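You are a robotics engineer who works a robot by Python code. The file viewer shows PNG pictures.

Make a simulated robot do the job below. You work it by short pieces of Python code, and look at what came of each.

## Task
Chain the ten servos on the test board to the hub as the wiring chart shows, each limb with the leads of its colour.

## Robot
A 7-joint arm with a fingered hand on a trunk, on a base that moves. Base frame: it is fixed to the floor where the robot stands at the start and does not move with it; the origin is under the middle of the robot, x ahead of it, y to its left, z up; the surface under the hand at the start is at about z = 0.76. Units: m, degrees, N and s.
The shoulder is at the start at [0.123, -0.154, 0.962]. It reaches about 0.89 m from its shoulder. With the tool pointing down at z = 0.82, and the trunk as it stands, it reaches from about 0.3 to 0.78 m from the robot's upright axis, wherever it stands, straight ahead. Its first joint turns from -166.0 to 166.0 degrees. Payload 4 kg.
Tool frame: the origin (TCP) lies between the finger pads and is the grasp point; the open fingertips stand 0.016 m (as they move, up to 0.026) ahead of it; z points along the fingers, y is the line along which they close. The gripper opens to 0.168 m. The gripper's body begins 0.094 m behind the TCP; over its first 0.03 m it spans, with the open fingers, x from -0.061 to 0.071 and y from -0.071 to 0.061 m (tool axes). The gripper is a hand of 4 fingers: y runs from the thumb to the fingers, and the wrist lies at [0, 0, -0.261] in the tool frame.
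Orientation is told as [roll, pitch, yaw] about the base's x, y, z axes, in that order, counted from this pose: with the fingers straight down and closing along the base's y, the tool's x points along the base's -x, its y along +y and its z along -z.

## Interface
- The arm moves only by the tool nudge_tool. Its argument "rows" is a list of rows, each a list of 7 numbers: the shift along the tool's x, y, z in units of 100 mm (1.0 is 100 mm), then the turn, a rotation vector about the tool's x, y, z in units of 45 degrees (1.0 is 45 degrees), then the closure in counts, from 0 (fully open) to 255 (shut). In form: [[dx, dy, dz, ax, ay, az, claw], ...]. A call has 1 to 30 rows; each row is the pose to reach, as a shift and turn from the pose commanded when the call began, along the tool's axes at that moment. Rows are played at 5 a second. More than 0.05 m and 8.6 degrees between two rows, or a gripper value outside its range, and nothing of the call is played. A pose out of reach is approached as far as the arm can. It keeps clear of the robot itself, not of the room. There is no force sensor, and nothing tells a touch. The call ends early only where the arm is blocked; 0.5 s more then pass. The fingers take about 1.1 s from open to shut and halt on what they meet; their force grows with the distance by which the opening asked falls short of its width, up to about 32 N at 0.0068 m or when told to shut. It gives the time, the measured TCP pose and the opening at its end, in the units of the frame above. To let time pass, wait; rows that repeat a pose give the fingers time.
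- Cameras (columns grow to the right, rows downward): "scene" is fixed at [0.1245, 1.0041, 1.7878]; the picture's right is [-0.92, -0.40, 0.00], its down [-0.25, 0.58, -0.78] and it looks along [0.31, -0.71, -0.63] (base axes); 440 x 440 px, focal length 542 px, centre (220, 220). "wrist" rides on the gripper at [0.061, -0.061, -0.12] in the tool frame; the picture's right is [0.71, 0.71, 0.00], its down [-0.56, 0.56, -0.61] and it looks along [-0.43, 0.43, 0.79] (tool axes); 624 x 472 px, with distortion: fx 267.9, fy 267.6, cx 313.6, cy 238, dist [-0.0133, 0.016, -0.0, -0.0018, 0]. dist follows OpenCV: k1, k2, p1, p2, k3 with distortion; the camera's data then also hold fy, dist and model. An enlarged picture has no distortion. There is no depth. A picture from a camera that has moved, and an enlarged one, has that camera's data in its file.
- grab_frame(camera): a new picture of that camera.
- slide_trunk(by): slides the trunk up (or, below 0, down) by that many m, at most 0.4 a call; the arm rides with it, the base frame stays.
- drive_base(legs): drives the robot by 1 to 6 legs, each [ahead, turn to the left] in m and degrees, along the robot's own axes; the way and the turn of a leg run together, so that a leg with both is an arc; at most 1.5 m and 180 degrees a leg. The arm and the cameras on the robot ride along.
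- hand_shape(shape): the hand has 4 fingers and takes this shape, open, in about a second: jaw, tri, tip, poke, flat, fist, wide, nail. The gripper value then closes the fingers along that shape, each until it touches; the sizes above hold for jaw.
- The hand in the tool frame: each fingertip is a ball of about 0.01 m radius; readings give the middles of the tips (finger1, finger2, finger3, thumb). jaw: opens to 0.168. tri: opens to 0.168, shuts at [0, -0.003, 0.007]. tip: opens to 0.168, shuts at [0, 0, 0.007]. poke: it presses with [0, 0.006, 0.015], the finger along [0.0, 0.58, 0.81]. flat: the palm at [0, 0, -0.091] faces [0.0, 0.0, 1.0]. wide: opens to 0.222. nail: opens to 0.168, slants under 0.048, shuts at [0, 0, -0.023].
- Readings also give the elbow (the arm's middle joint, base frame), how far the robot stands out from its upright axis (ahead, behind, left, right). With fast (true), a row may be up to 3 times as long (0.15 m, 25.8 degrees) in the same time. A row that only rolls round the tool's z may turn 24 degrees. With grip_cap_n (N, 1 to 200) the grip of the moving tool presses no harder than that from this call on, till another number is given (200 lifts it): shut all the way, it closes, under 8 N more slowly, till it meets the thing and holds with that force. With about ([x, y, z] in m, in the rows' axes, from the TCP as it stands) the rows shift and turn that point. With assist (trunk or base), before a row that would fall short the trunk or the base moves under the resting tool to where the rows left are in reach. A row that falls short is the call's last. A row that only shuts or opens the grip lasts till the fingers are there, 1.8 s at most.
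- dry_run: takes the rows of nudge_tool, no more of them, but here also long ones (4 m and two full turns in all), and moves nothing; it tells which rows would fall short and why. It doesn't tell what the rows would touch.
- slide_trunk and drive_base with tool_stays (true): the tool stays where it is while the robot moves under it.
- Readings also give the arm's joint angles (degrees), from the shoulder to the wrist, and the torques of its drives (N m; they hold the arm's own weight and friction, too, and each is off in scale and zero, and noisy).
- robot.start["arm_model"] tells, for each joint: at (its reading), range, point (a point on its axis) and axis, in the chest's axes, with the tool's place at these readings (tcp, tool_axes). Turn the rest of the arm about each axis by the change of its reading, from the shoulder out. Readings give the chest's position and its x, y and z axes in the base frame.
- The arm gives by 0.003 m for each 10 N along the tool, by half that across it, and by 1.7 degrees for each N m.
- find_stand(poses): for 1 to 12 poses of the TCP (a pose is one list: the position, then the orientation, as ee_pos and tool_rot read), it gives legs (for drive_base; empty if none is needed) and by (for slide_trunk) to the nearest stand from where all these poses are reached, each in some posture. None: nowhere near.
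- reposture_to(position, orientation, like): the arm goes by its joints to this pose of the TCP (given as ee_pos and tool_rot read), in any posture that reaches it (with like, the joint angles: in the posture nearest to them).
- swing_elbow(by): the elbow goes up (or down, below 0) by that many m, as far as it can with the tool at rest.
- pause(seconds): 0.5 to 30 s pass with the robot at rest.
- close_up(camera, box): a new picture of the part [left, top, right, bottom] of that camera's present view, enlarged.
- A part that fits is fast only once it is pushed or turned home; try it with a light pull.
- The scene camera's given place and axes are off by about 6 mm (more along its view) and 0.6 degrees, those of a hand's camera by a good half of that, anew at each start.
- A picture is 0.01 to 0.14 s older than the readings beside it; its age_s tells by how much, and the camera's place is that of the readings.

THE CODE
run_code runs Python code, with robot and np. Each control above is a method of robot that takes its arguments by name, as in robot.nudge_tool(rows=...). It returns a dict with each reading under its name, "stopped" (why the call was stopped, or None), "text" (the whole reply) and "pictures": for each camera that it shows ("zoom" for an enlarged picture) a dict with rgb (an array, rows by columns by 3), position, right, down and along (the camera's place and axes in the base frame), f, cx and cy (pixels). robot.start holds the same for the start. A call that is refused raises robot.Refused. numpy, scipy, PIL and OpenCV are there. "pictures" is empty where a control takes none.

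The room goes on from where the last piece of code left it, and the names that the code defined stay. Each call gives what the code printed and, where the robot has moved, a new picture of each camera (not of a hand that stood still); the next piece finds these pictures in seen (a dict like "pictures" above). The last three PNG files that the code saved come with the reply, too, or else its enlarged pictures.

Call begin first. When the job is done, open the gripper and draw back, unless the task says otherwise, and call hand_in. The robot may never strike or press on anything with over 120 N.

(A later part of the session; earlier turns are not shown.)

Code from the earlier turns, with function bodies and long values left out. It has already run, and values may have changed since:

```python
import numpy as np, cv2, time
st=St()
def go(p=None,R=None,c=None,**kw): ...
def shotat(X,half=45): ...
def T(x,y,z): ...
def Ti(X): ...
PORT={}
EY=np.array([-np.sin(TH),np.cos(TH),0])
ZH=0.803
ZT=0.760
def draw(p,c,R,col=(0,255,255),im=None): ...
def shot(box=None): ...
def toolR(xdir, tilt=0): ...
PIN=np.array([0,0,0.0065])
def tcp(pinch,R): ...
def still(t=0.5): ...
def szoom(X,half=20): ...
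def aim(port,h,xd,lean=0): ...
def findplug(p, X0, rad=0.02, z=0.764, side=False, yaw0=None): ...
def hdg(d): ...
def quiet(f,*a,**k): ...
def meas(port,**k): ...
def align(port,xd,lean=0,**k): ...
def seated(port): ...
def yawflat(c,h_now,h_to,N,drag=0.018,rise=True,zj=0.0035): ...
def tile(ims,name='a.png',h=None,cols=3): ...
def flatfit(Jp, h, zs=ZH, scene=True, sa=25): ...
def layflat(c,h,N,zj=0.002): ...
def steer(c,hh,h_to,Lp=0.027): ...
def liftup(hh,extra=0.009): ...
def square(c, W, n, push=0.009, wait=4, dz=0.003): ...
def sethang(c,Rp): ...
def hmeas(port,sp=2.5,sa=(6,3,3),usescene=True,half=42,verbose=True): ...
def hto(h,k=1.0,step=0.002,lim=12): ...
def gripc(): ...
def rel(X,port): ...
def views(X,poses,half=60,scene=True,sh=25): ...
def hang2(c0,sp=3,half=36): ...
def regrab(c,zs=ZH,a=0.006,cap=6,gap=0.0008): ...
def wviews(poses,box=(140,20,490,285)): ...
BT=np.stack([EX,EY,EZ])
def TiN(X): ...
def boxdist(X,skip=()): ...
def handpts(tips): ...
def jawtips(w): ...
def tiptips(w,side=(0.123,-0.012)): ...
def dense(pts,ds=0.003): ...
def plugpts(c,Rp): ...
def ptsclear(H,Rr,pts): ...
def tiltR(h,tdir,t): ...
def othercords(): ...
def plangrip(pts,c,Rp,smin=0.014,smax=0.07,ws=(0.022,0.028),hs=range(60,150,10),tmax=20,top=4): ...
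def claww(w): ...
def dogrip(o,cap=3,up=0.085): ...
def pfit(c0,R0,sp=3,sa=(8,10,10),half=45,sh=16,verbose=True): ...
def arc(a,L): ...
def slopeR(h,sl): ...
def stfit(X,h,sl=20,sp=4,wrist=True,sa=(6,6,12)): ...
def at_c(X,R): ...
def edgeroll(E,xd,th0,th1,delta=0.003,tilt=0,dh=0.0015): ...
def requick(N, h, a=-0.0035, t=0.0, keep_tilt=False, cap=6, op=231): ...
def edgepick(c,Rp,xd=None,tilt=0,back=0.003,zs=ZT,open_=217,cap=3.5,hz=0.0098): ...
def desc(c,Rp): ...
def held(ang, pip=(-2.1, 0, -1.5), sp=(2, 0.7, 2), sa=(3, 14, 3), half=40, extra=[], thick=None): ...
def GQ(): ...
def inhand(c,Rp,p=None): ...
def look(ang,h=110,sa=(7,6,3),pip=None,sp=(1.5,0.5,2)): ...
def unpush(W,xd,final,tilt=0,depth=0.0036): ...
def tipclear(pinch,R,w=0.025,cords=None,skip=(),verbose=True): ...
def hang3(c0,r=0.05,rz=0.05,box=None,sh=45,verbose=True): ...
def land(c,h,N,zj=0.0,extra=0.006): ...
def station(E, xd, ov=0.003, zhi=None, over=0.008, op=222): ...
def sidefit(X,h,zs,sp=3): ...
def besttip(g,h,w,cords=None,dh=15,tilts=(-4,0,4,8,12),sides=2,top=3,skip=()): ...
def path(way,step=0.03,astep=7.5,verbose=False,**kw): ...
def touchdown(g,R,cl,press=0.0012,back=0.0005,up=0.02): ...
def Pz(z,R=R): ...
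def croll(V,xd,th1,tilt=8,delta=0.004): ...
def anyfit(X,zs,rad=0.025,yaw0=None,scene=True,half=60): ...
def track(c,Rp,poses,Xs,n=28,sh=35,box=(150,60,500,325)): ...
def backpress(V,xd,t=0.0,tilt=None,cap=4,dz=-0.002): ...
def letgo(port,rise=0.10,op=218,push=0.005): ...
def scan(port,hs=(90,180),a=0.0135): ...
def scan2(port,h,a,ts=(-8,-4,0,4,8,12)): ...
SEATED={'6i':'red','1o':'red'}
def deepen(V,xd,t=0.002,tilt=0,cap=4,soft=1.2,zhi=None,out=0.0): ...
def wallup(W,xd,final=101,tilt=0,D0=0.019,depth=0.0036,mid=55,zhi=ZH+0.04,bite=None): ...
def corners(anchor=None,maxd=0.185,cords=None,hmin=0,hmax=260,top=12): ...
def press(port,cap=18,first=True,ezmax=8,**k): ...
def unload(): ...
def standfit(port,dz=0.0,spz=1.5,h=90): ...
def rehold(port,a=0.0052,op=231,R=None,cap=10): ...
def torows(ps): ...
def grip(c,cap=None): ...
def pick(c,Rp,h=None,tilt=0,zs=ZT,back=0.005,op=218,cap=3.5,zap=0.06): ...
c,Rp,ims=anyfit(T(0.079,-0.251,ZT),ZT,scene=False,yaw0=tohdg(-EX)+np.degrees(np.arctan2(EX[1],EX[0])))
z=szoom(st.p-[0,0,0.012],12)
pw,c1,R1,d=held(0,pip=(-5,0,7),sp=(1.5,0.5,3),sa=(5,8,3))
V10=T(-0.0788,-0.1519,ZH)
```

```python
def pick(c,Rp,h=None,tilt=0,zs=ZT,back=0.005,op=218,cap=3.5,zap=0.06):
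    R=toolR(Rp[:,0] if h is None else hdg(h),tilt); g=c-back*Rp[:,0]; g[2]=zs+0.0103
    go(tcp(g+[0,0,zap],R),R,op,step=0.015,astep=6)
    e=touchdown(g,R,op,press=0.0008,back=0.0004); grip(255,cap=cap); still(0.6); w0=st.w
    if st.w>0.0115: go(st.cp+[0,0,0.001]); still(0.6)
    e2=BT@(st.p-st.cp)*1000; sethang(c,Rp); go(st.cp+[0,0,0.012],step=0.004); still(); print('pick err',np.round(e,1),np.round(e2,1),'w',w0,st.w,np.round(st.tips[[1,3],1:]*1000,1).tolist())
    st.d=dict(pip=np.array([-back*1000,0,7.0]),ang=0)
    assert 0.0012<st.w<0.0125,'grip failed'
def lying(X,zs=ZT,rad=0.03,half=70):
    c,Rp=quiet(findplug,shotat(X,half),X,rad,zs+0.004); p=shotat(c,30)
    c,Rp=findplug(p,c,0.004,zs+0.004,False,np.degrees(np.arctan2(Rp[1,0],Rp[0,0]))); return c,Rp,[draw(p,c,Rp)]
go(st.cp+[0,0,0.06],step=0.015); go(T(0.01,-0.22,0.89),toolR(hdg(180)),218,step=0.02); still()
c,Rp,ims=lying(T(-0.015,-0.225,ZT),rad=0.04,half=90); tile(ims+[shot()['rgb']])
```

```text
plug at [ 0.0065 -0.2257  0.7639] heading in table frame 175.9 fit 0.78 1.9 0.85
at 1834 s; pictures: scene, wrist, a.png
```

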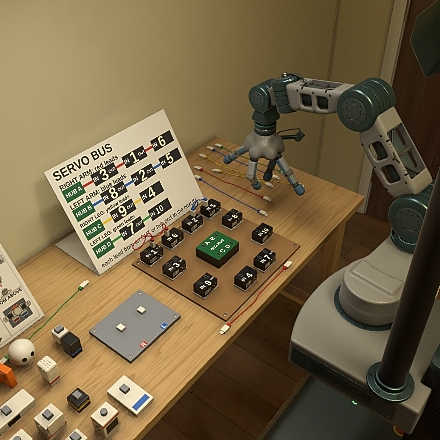

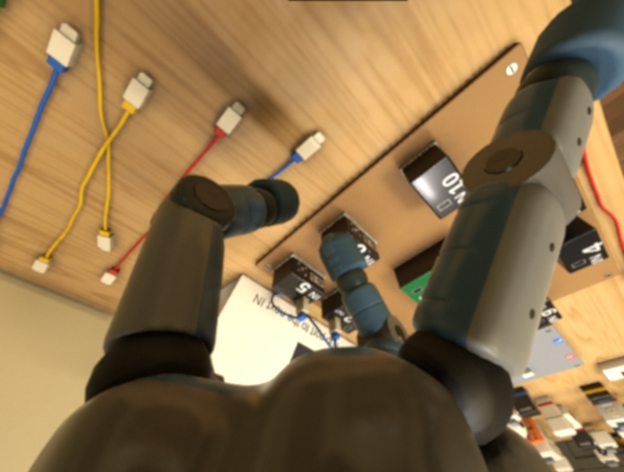

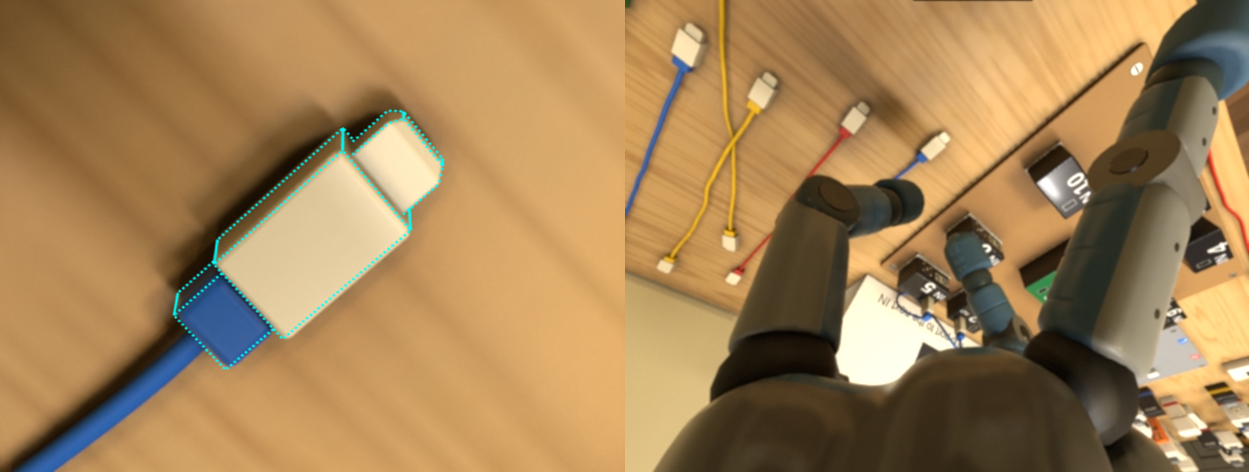

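```python
tipclear(c-0.005*Rp[:,0]+[0,0,0.0063],toolR(Rp[:,0]),0.0245)
pick(c,Rp,zs=ZT)
pw,c1,R1,d=held(0,pip=(-5,0,7),sp=(1.5,0.5,3),sa=(5,8,3)); tile([draw(pw,c1,R1)])
```

```text
clear f1,f2,f3,th [[18.5, -0.0, 18.5, -0.0], [9.5, -0.0, 9.5, -0.0], [1.5, -0.0, 1.5, -0.0]]
pick err [-0.5  1.2  1.8] [-0.3  1.   1.6] w 0.0067 0.0061 [[14.0, 7.2], [-13.4, 7.1]]
fit 1.59 0.77 {'pip': array([-5.7,  0.1,  7.4]), 'ang': -2.4, 'skew': array([-1.2,  4.6]), 'down': -2.6} w 0.0061
at 1841 s; pictures: scene, wrist, a.png
```

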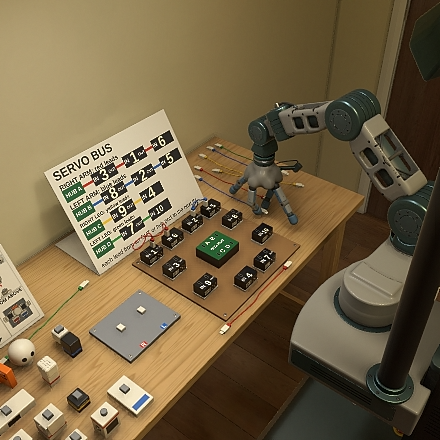

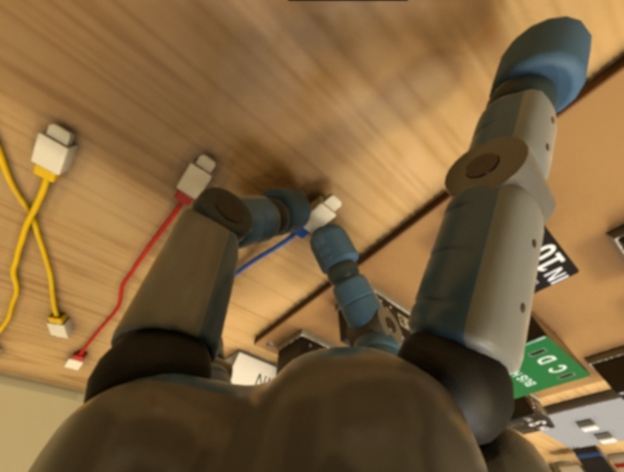

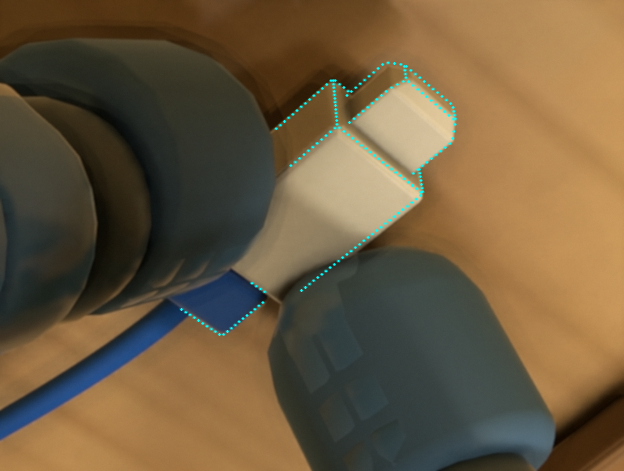

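```python
print(np.round(st.tips*1000,1).tolist())
path([(T(-0.06,-0.21,0.80),None,255,0.007),(T(-0.085,-0.19,0.835),toolR(hdg(205)),255,0.007)],astep=5); still(); print(st.w); assert st.w>0.002
z=deepen(V10,hdg(225),t=0.001,zhi=0.835)
go(st.cp+[0,0,0.02],step=0.005); still()
ims=look(0,None,pip=(-5.5,0,0),sp=(1.5,0.5,2.5),sa=(7,10,3)); print(np.round(st.tips*1000,1).tolist()); tile([z['rgb']]+ims)
```

```text
[[116.4, 0.1, -4.4], [-0.1, 14.0, 7.2], [-110.0, -0.6, -2.0], [0.2, -13.4, 7.1]]
0.0
Traceback (most recent call last):
  File "code251", line 2, in <module>
    path([(T(-0.06,-0.21,0.80),None,255,0.007),(T(-0.085,-0.19,0.835),toolR(hdg(205)),255,0.007)],astep=5); still(); print(st.w); assert st.w>0.002
                                                                                                                                         ^^^^^^^^^^
AssertionError
at 1846 s; pictures: scene, wrist
```

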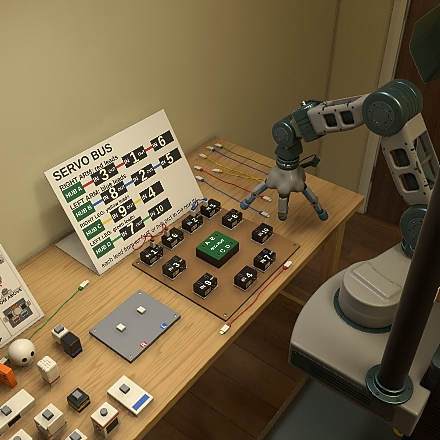

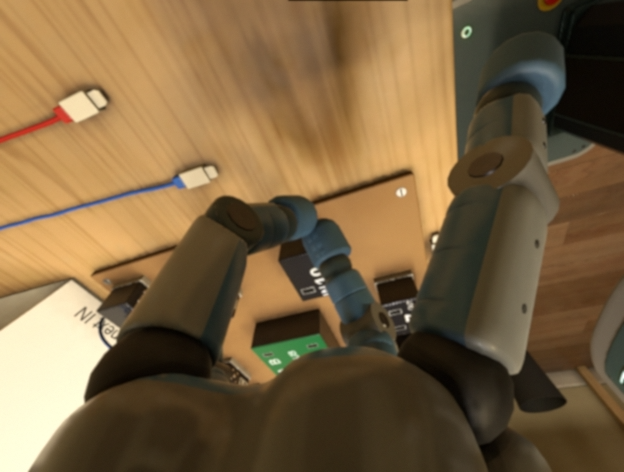

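```python
go(T(0.02,-0.24,0.90),toolR(hdg(180)),218,step=0.02); still()
c,Rp,ims=lying(T(-0.01,-0.222,ZT),rad=0.04,half=90)
go(T(0.16,-0.28,0.92),toolR(hdg(45)),step=0.02); still(); a=shot()
tile(ims+[a['rgb'],szoom(T(0.2,-0.25,0.76),40)['rgb']])
```

```text
plug at [-0.0024 -0.2229  0.7639] heading in table frame 177.0 fit 0.74 1.97 0.82
at 1853 s; pictures: scene, wrist, a.png
```

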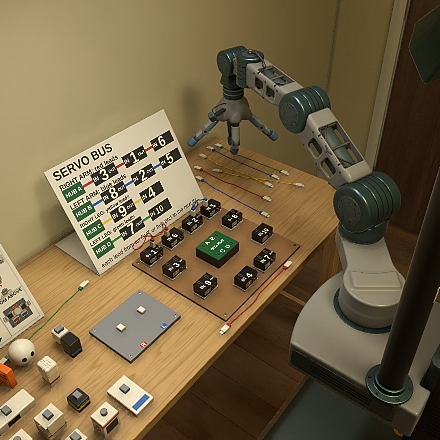

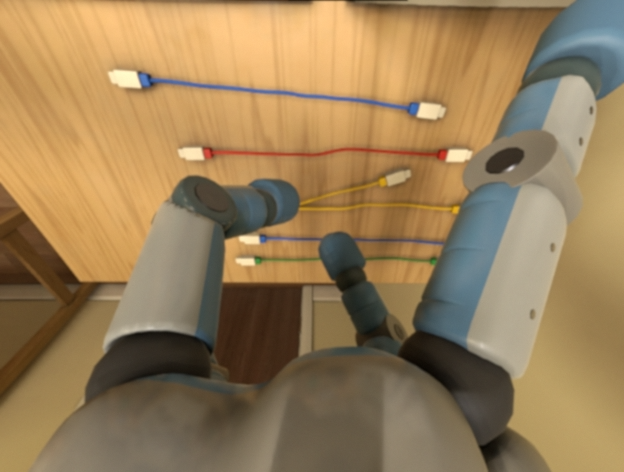

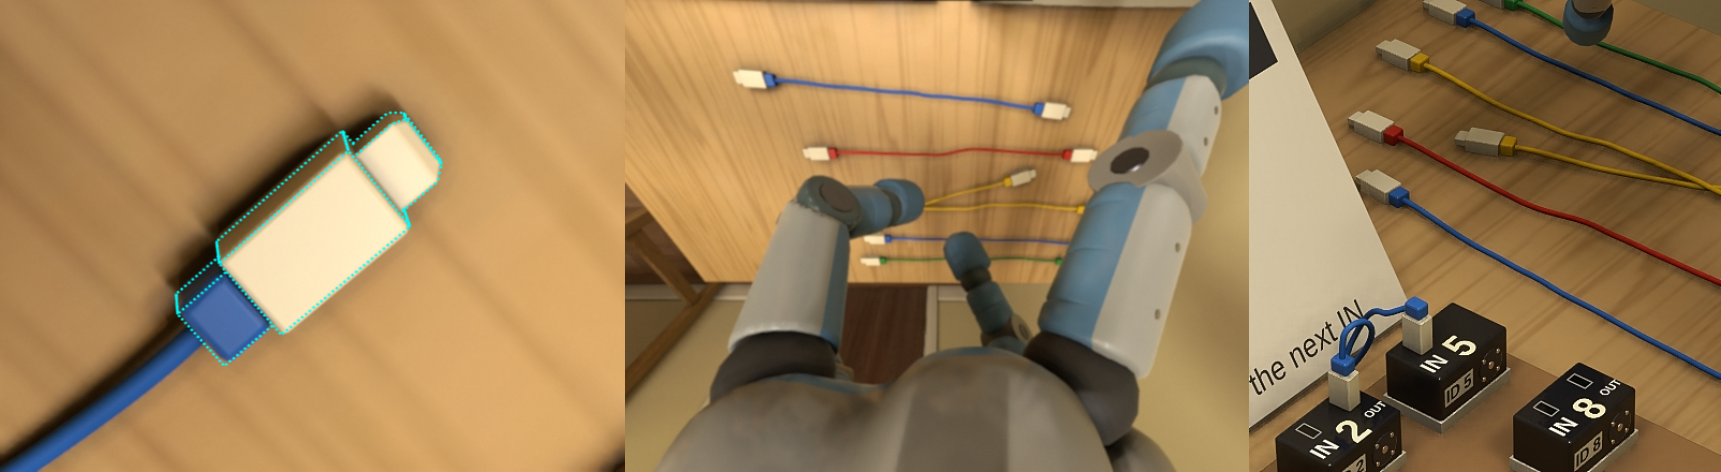

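```python
def pickdeep(c,Rp,V,hV,zs=ZT,tilt=0,t=0.001,back=0.005,op=218,cap=3.5,h=None,ptilt=0,via=[],press=0.001):
    R=toolR(Rp[:,0] if h is None else hdg(h),ptilt); g=c-back*Rp[:,0]; g[2]=zs+0.0103
    go(tcp(g+[0,0,0.06],R),R,op,step=0.02,astep=7)
    e=touchdown(g,R,op,press=press,back=0.0004); grip(255,cap=cap); still(0.5); w0=st.w; e2=BT@(st.p-st.cp)*1000
    print('pick err',np.round(e,1),np.round(e2,1),'w',w0,np.round(st.tips[[1,3],1:]*1000,1).tolist())
    if w0>0.0115: go(st.cp+[0,0,0.001]); still(0.5); print(' w',st.w)
    assert 0.0012<st.w<0.013,'grip failed'
    R2=toolR(hdg(hV),tilt); P=lambda z: tcp(V+[0,0,z],R2); zc=max(st.cp[2]+0.012,P(0.024)[2])
    way=[(st.cp+[0,0,0.006],None,255,0.003)]+list(via)
    if not via: way+=[(np.r_[(0.75*st.cp+0.25*P(0))[:2],zc],None,255,0.009)]
    way+=[(np.r_[P(0)[:2],zc],R2,255,0.011),(P(0.0155),R2,255,0.005),(P(0.010),R2,255,0.002)]
    path(way,astep=6); w1=st.w; assert w1>0.001,'lost'
    grip(255,cap=1.2); go(P(0.004+t-0.0015),step=0.0012); still(); e=BT@(st.p-st.cp)*1000; z=szoom(V,14); print(' deepen err',np.round(e,1),w1,st.w); grip(255,cap=4)
    go(st.cp+[0,0,0.02],step=0.005); still(); st.d=dict(pip=np.array([-back*1000,0,0.0]),ang=0)
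    return [z['rgb']]+look(0,None,sp=(1.5,0.5,2.5),sa=(7,12,3))
go(T(0.02,-0.23,0.90),toolR(hdg(177)),step=0.02)
V8=T(0.0267,-0.1519,ZH)
ims=pickdeep(c,Rp,V8,225,tilt=2); tile(ims)
```

```text
pick err [0.3 0.5 1. ] [0.6 0.6 1. ] w 0.0081 [[14.7, 6.5], [-12.9, 7.5]]
 deepen err [-0.4  0.7 -0.4] 0.0061 0.008
fit 1.63 0.78 {'pip': array([-5.9, -0.1, -0.4]), 'ang': -3.1, 'skew': array([0.7, 0.5]), 'down': -1.1} w 0.0064
at 1873 s; pictures: scene, wrist, a.png
```

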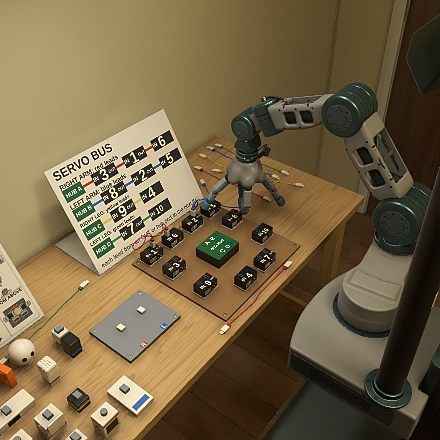

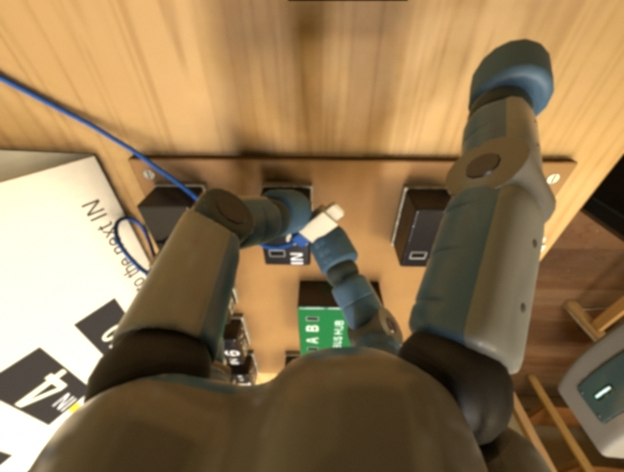

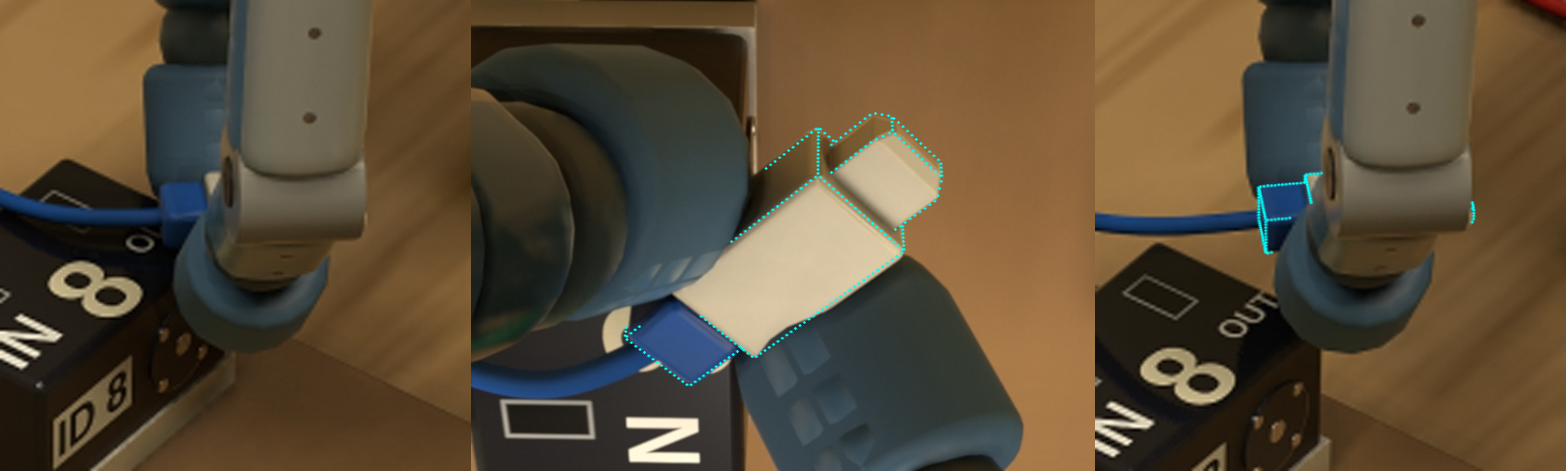

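```python
go(T(-0.005,-0.15,0.838),toolR(hdg(185),4),step=0.008,astep=6)
a=wallup(T(-0.0444,-0.138,ZH),hdg(180),final=98,tilt=4,D0=0.0175,zhi=0.836)
go(T(-0.015,-0.17,0.86),toolR(hdg(170)),step=0.008)
ims=look(90,158,sa=(7,12,3),sp=(2,0.5,2)); tile(ims+[szoom(T(0.06,-0.17,0.82),40)['rgb']])
```

```text
wall err [0.  0.2 0.2] 0.0058
fit 0.96 0.35 {'pip': array([-4.8,  0.5,  0.2]), 'ang': 94.6, 'skew': array([-0.6,  0.2]), 'down': 85.2} w 0.0058
at 1888 s; pictures: scene, wrist, a.png
```

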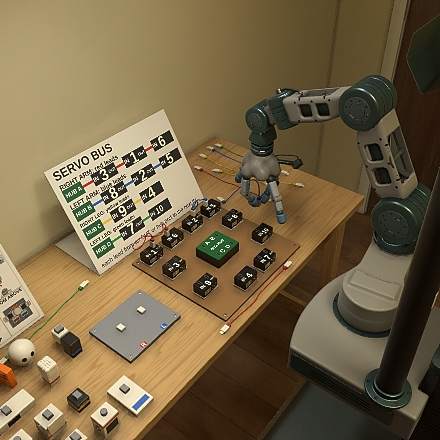

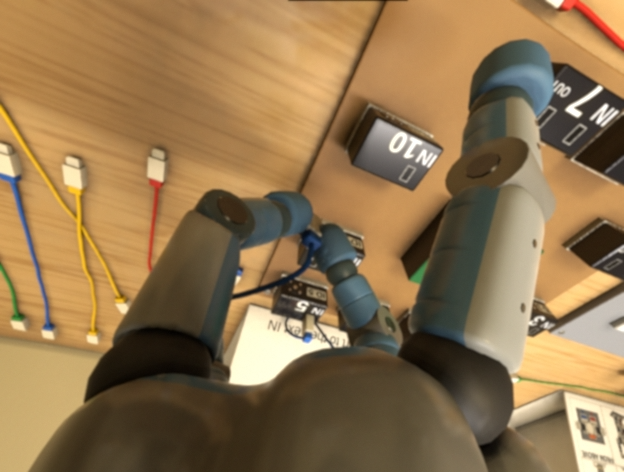

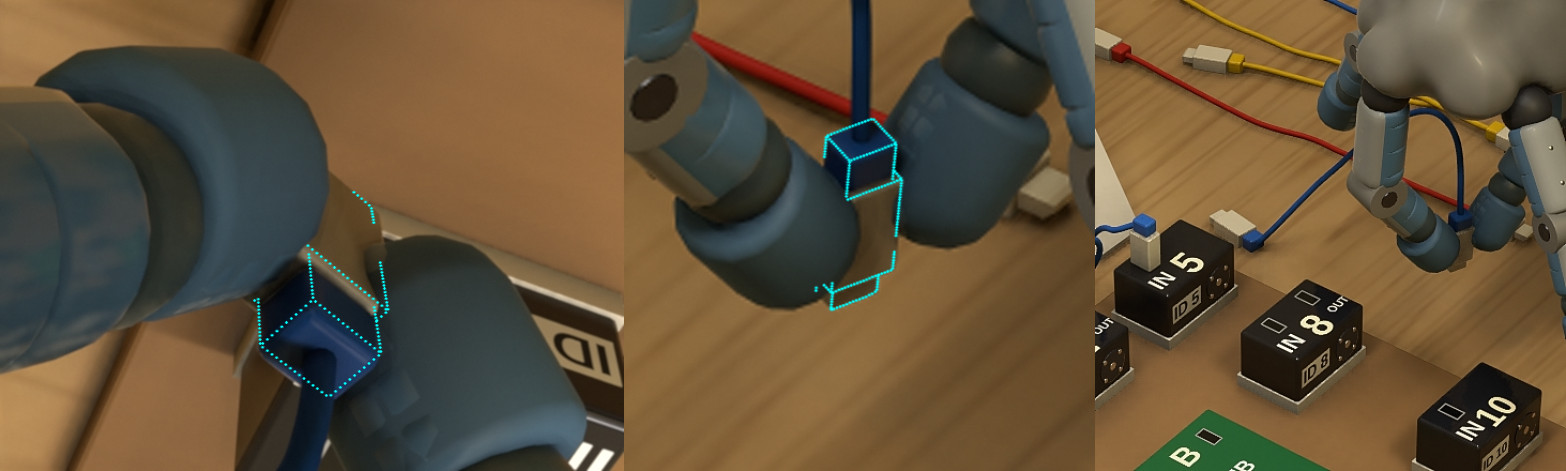

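```python
grip(255,cap=7); st.hold=(st.ct.copy(),st.Rt.copy(),dict(st.d))
path([(T(0.02,-0.205,0.90),toolR(hdg(140)),255,0.01),(T(0.05,-0.21,0.97),toolR(hdg(115)),255,0.01),(T(0.04,-0.205,1.03),toolR(hdg(95)),255,0.008),(T(0.02,-0.19,1.065),toolR(hdg(90)),255,0.008)],astep=5); still(2)
print(st.w,st.r['joint angles'])
c,Rp,hh,ims=hang3(T(0.02,-0.22,0.86)); tile(ims+[szoom(T(0.02,-0.22,0.95),60)['rgb']])
```

```text
0.0071 [65.9, -59.3, 16.5, 65.7, 0.0, 97.8, -6.2]
hanging at [ 0.0121 -0.2278  0.8603] face normal 18.3 down 89 fit 1.97
at 1897 s; pictures: scene, wrist, a.png
```

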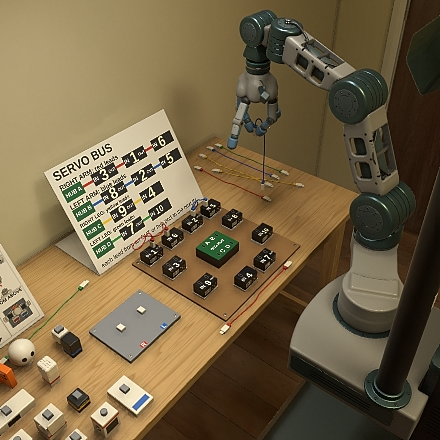

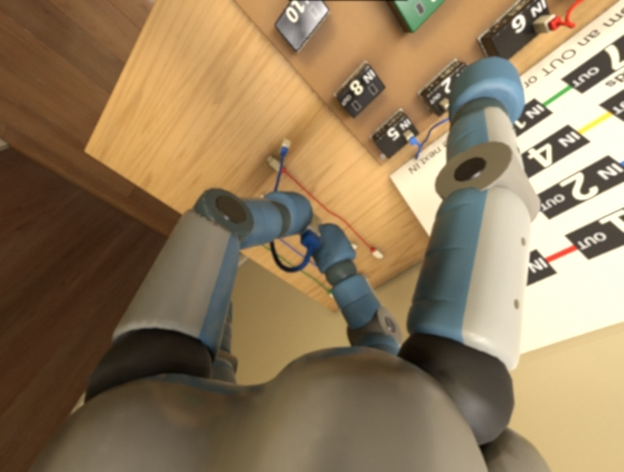

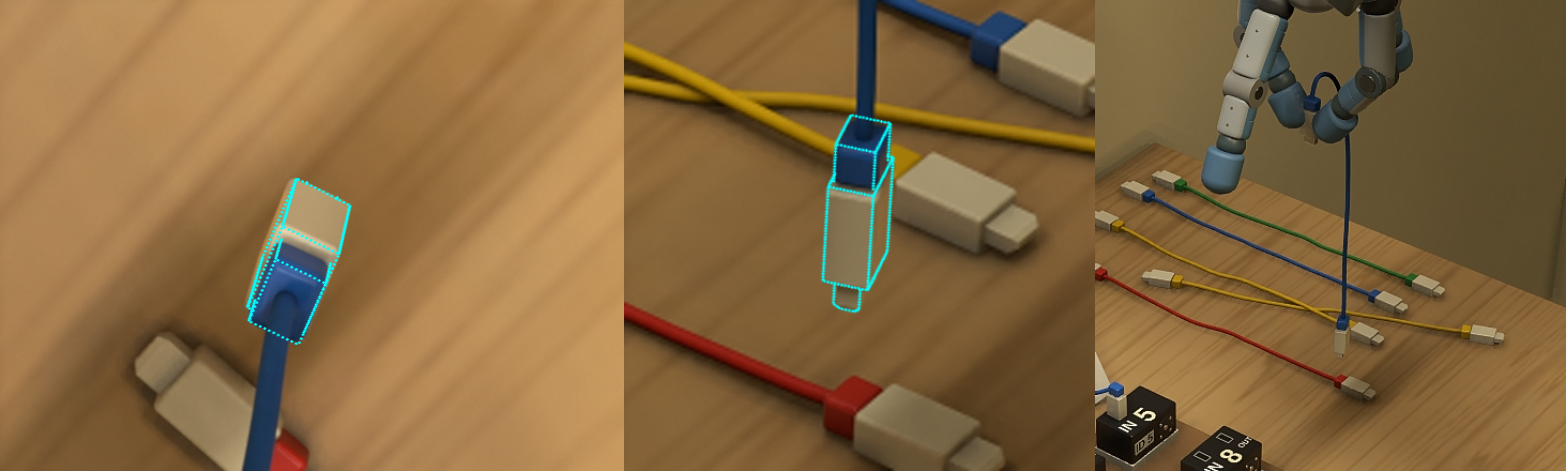

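```python
Jp,h=land(c,18,T(-0.09,-0.225,ZT)); print(Ti(Jp),h,Ti(st.p),st.w)
c2,Rp2,hh2,ims=flatfit(Jp,h,zs=ZT); tile(ims+[shot()['rgb']])
```

```text
hanging at [-0.0879 -0.225   0.7887] face normal 20.4 down 88 fit 1.53
[-0.0525 -0.2111  0.756 ] 20.356612496280434 [-0.0473 -0.1734  0.9502] 0.0071
 flat at [-0.0721 -0.2162  0.7639] boot hdg 19.7 slope 0 fit 1.74 0.96
at 1908 s; pictures: scene, wrist, a.png
```

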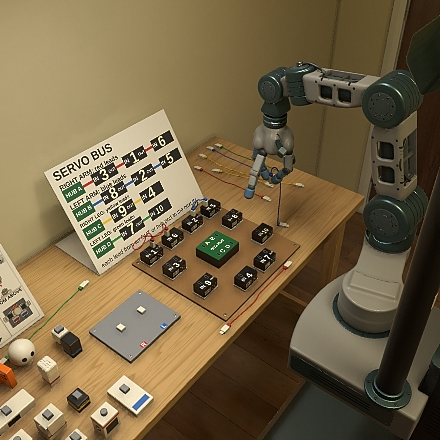

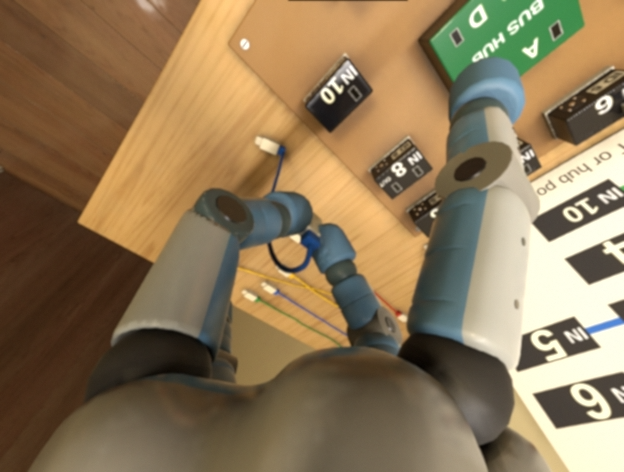

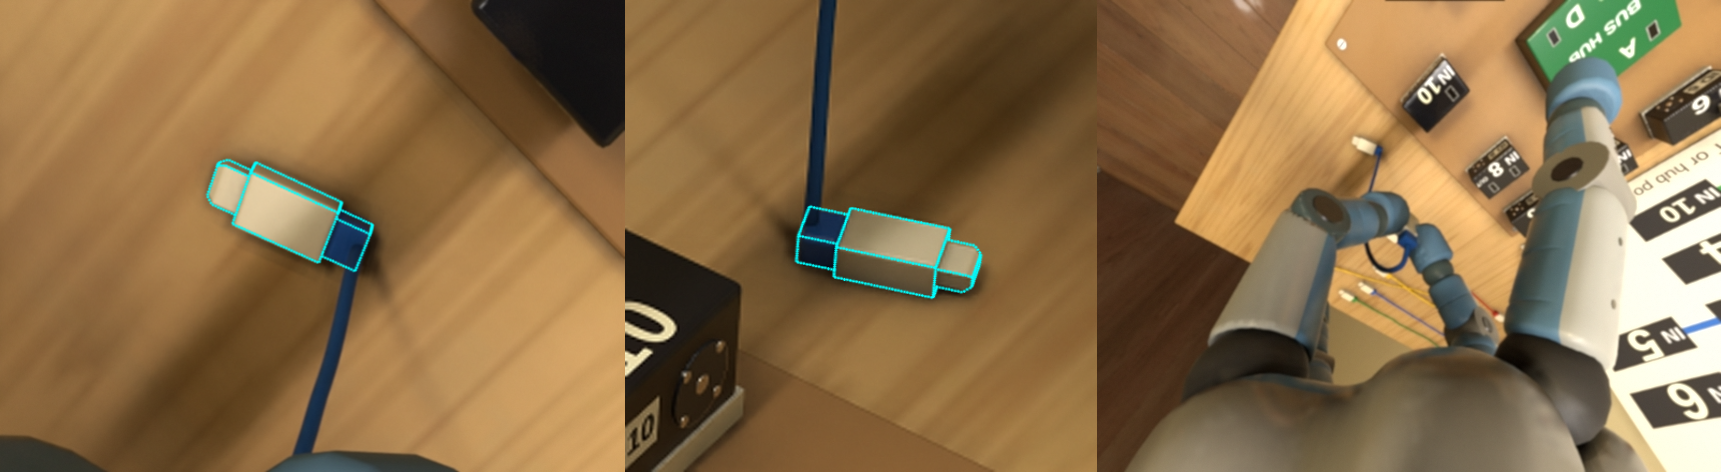

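```python
st.ct,st.Rt,st.d=st.hold
pp,R=aim('8o',0.02,hdg(90))
path([(T(0.01,-0.15,0.915),None,255,0.01),(pp+[0,0,0.03],R,255,0.01),(pp,R,255,0.008)]); still()
ims=look(94.6,None,sp=(2,0.5,1.5)); meas('8o'); ims+=align('8o',hdg(90)); tile(ims,cols=4)
```

```text
fit 0.96 0.64 {'pip': array([-3.4,  0.9,  0.3]), 'ang': 91.5, 'skew': array([0.6, 1.9]), 'down': 86.5} w 0.0071
  tip [-0.1 -0.2 21.5] lean [1.4 3. ] yaw -1.7 pip [-3.5  1.   0.3] ang 91.6 cc 0.64 err [-1.4 -0.6  0.5]
tool rpy [  -0.5    1.6 -103.7]
  tip [ 0.2 -0.9  2.6] lean [ 0.9 -1.6] yaw 0.5 pip [-3.4  1.1  0.6] ang 93.4 cc 0.57 err [-1.1  0.9 -0.9]
  tip [-0.3 -0.5  1.3] lean [ 0.6 -1.7] yaw 1.2 pip [-4.   1.4  1. ] ang 93.5 cc 0.59 err [-0.9 -0.3  0.3]
at 1917 s; pictures: scene, wrist, a.png
```

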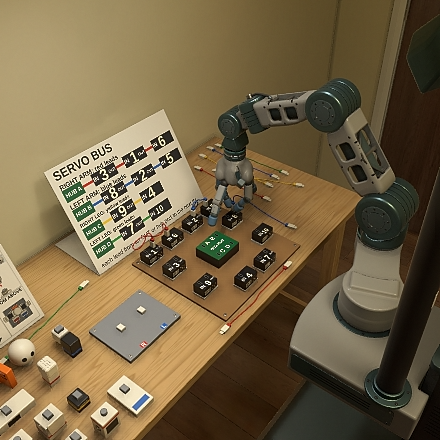

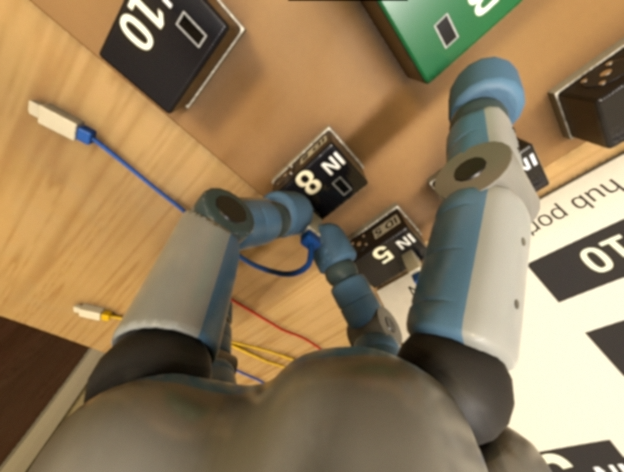

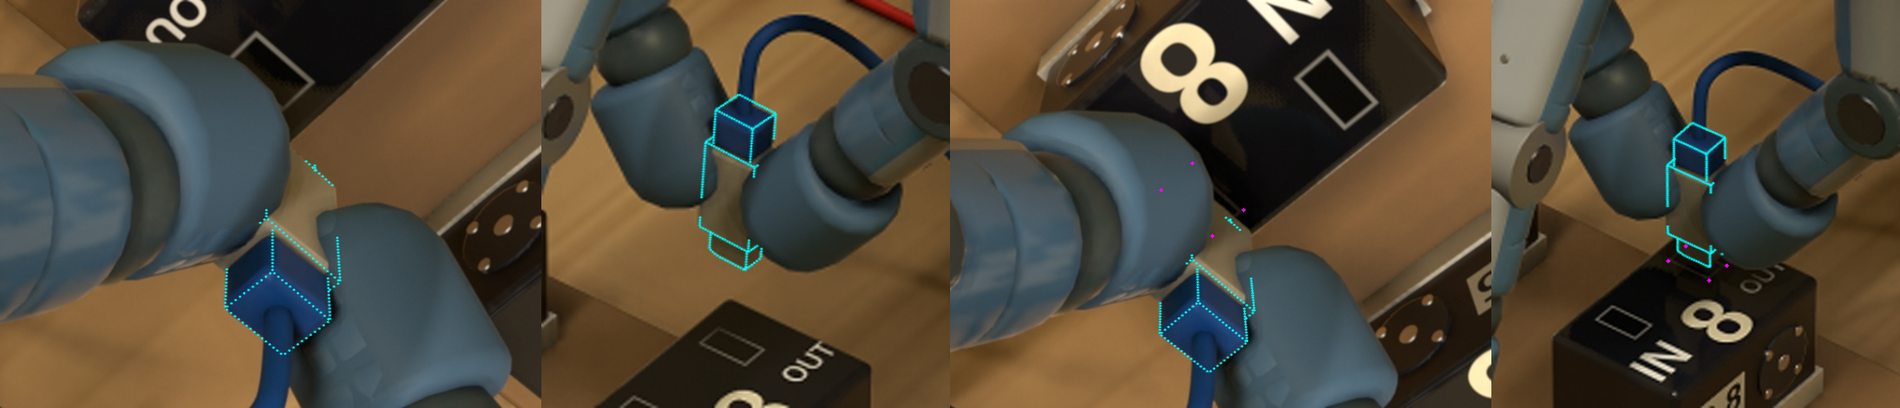

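```python
ims=press('8o',cap=18); tile(ims)
```

```text
tip [ 0.9 -1.5 -1.7] lean [ 1.1 -4.5] yaw 1.9 pip [-3.7  1.4  1.2] ang 96.2 cc 0.46 err [0.2 0.2 0.2]
  tip [ 1.2 -4.2 -1.4] lean [ 2.8 -8.8] yaw 1.3 pip [-3.7  1.6  2.3] ang 100.7 cc 0.61 err [0.6 0.5 2. ]
  tip [ 2.6 -5.  -2.7] lean [ 3.5 -7.9] yaw 1.6 pip [-3.5  2.   2.5] ang 99.8 cc 0.62 err [0.6 0.7 3.3]
  tip [ 3.4 -5.4 -3.6] lean [ 5.  -6.2] yaw 2.0 pip [-3.5  2.4  2.8] ang 98.3 cc 0.64 err [-0.2  1.6  3.8]
  tip [ 4.3 -5.9 -6.7] lean [ 5.4 -4.6] yaw 2.0 pip [-3.9  2.6  3. ] ang 96.7 cc 0.6 err [-1.   1.4  3. ]
  pinch height 13.3 w 0.0072
at 1924 s; pictures: scene, wrist, a.png
```

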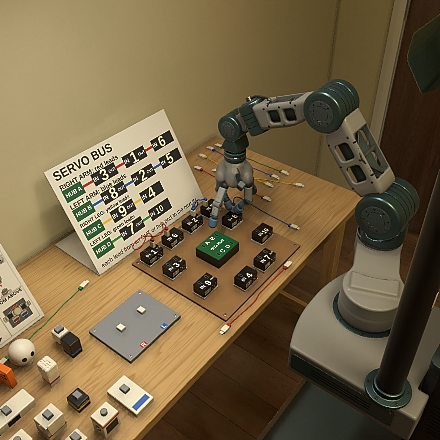

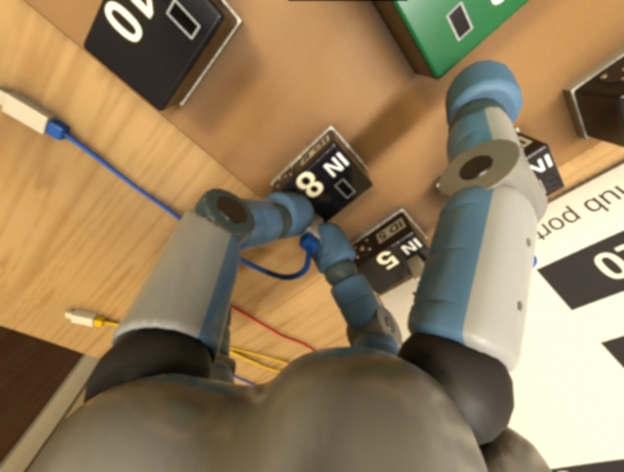

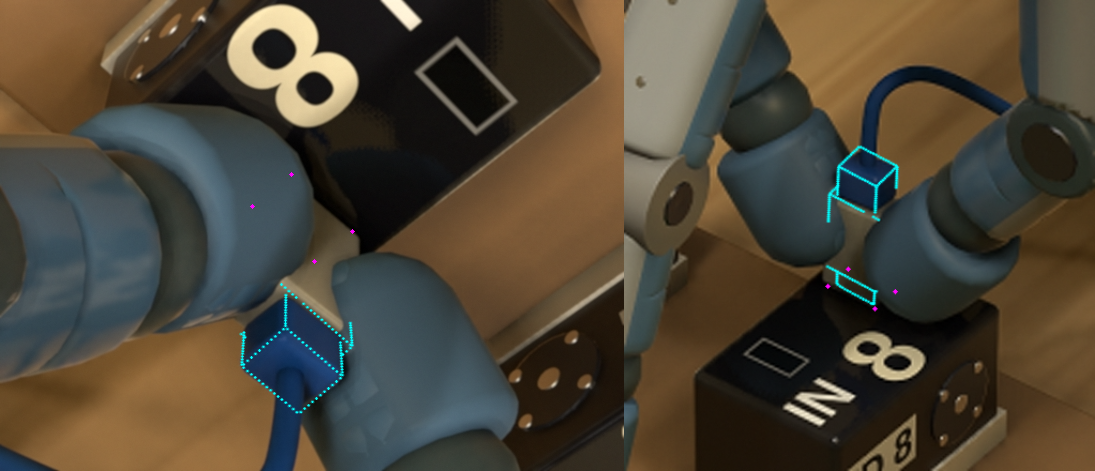

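```python
go(st.cp-[0,0,0.0015]); still(); print(np.round(BT@(st.p-st.cp)*1000,1))
unload(); path([(None,None,238),(None,None,229),(None,None,229),(st.cp+[0,0,0.002],None,229,0.003)]); still()
c,Rp,ims=standfit('8o',0.001,2.0); print(inhand(c,Rp)); tile(ims)
```

```text
[-1.7  2.2  3.6]
  stand tip [ 0.5  0.3 -6.3] rot [-2.7 -2.6 -1.1] fit 1.47 0.68
{'pip': array([-1.2, -0.1, -0.7]), 'ang': 89.3, 'skew': array([ 1.7, -0.9]), 'down': 87.1}
at 1929 s; pictures: scene, wrist, a.png
```

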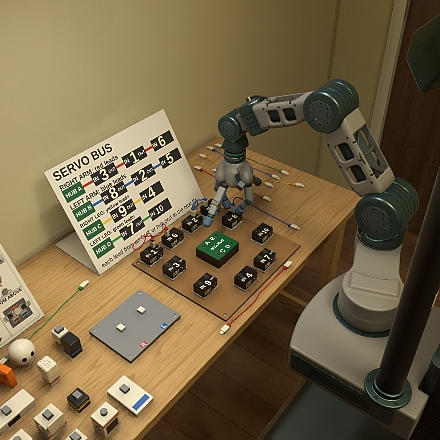

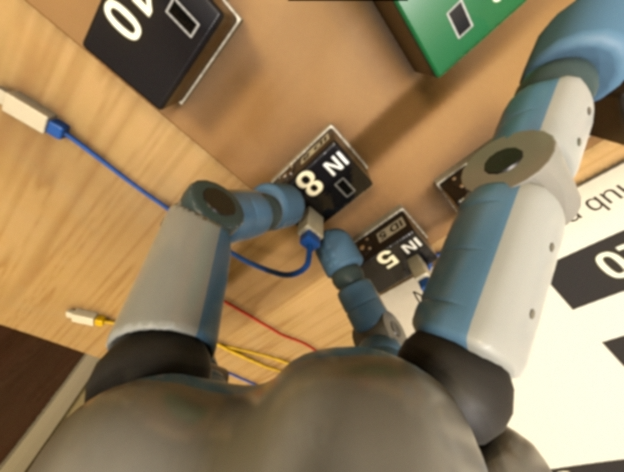

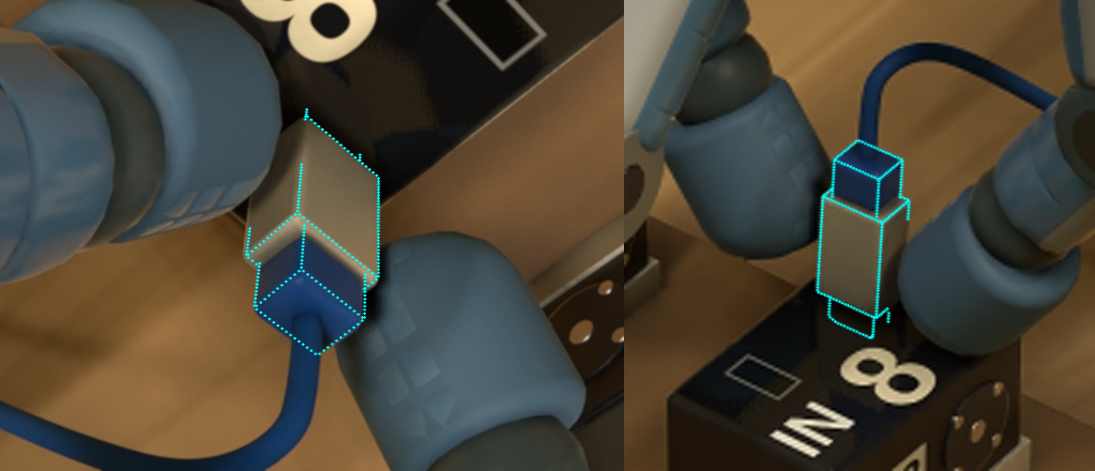

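```python
def finish(port,c,Rp,a=0.0055,cap=20,push=5.3,op=229,R=None,Rop=None):
    h=90 if (Rp[:,2]@EY)>0 else 270
    R=st.cR if R is None else R; err=st.p-st.cp
    go(tcp(c-a*Rp[:,0],R)-0.7*err,R,step=0.002,astep=3); still(); grip(255,cap=10); still(0.5); grip(255,cap=cap); w=st.w
    # straighten over the port, then push
    g=(st.p+st.R@PIN); dv=PORT[port]-g; dv[2]=0; dv*=min(1,0.0015/max(1e-6,np.linalg.norm(dv)))
    go(st.cp+dv-[0,0,0.002],step=0.002); log=[]
    for i in range(9):
        go(st.cp-[0,0,0.0016]); still(); ez=(st.p-st.cp)[2]*1000; hp=((st.p+st.R@PIN)[2]-ZH)*1000; log.append((round(float(ez),1),round(float(hp),1)))
        if (ez>push and hp<a*1000+10.8) or ez>8 or hp<11: break
    print('  w',w,'push',log)
    unload(); path([(None,Rop,238),(None,None,op),(None,None,op),(st.cp+[0,0,0.003],None,op,0.003)]); still()
    return standfit(port,0.0,1.5,h=h)
c,Rp,ims=finish('8o',c,Rp); tile(ims)
```

```text
w 0.0094 push [(1.9, 15.7), (4.0, 16.2), (5.1, 15.7), (5.8, 14.8)]
  stand tip [ 0.3  0.3 -6.8] rot [-2.   0.5 -1.6] fit 1.29 0.6
at 1941 s; pictures: scene, wrist, a.png
```

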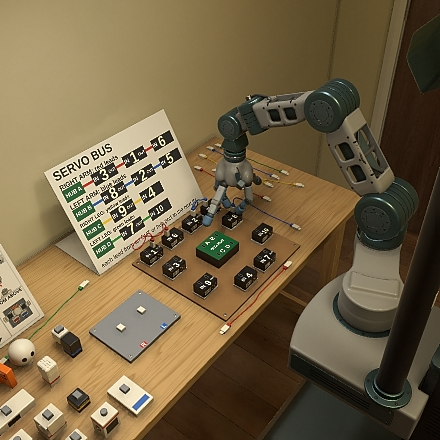

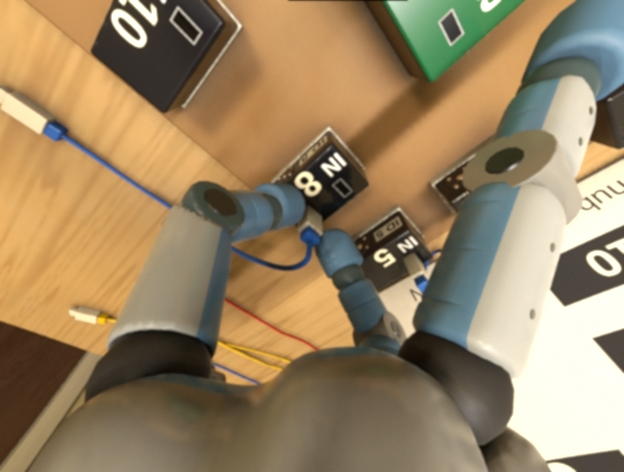

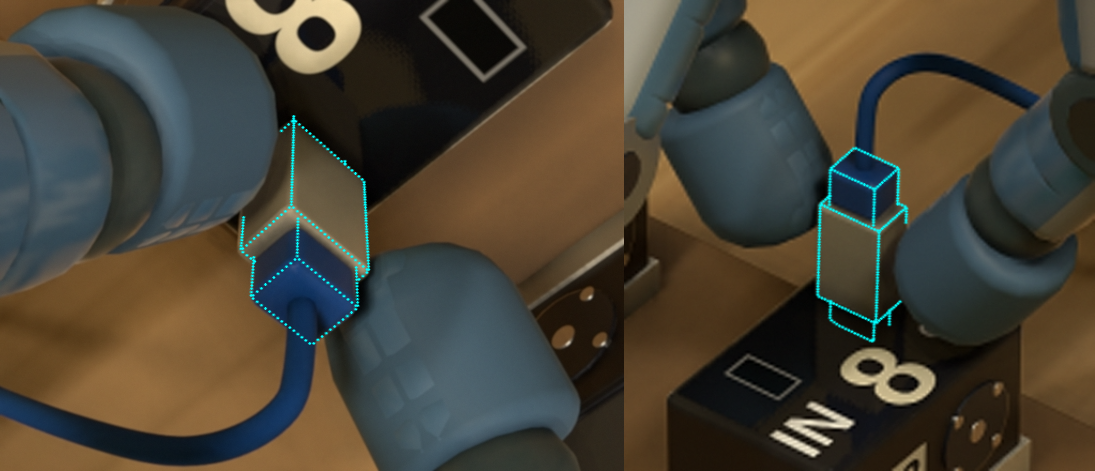

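```python
SEATED['8o']='blue'
path([(None,None,222),(st.cp+[0,0,0.03]+0.003*EY,None,222,0.006),(st.cp+[0,0,0.10]+0.004*EY,None,218,0.014)])
go(T(-0.06,-0.21,0.92),toolR(hdg(190)),218,step=0.02); still()
c,Rp,ims=anyfit(T(-0.085,-0.22,ZT),ZT,rad=0.035,half=80)
pts,im2=track(c,Rp,[],T(-0.01,-0.18,0.79),n=29,sh=40,box=(120,60,470,325))
tile(ims+im2+seated('8o'))
```

```text
plug [-0.1064 -0.2303  0.7644] hdg 178.7 slope 0.3 width elev -5.4 normal elev 84.6
  fit 1.73 2.68 side False
 cord 0.68 [[-92, -231, 764], [-61, -233, 761], [-29, -232, 762], [1, -225, 770], [25, -211, 787], [51, -201, 802], [78, -213, 791], [106, -218, 778]]
8o seat dz -0.0 tilt [-0.4 -0.9  1.2] fit 1.34 0.78
at 1948 s; pictures: scene, wrist, a.png
```

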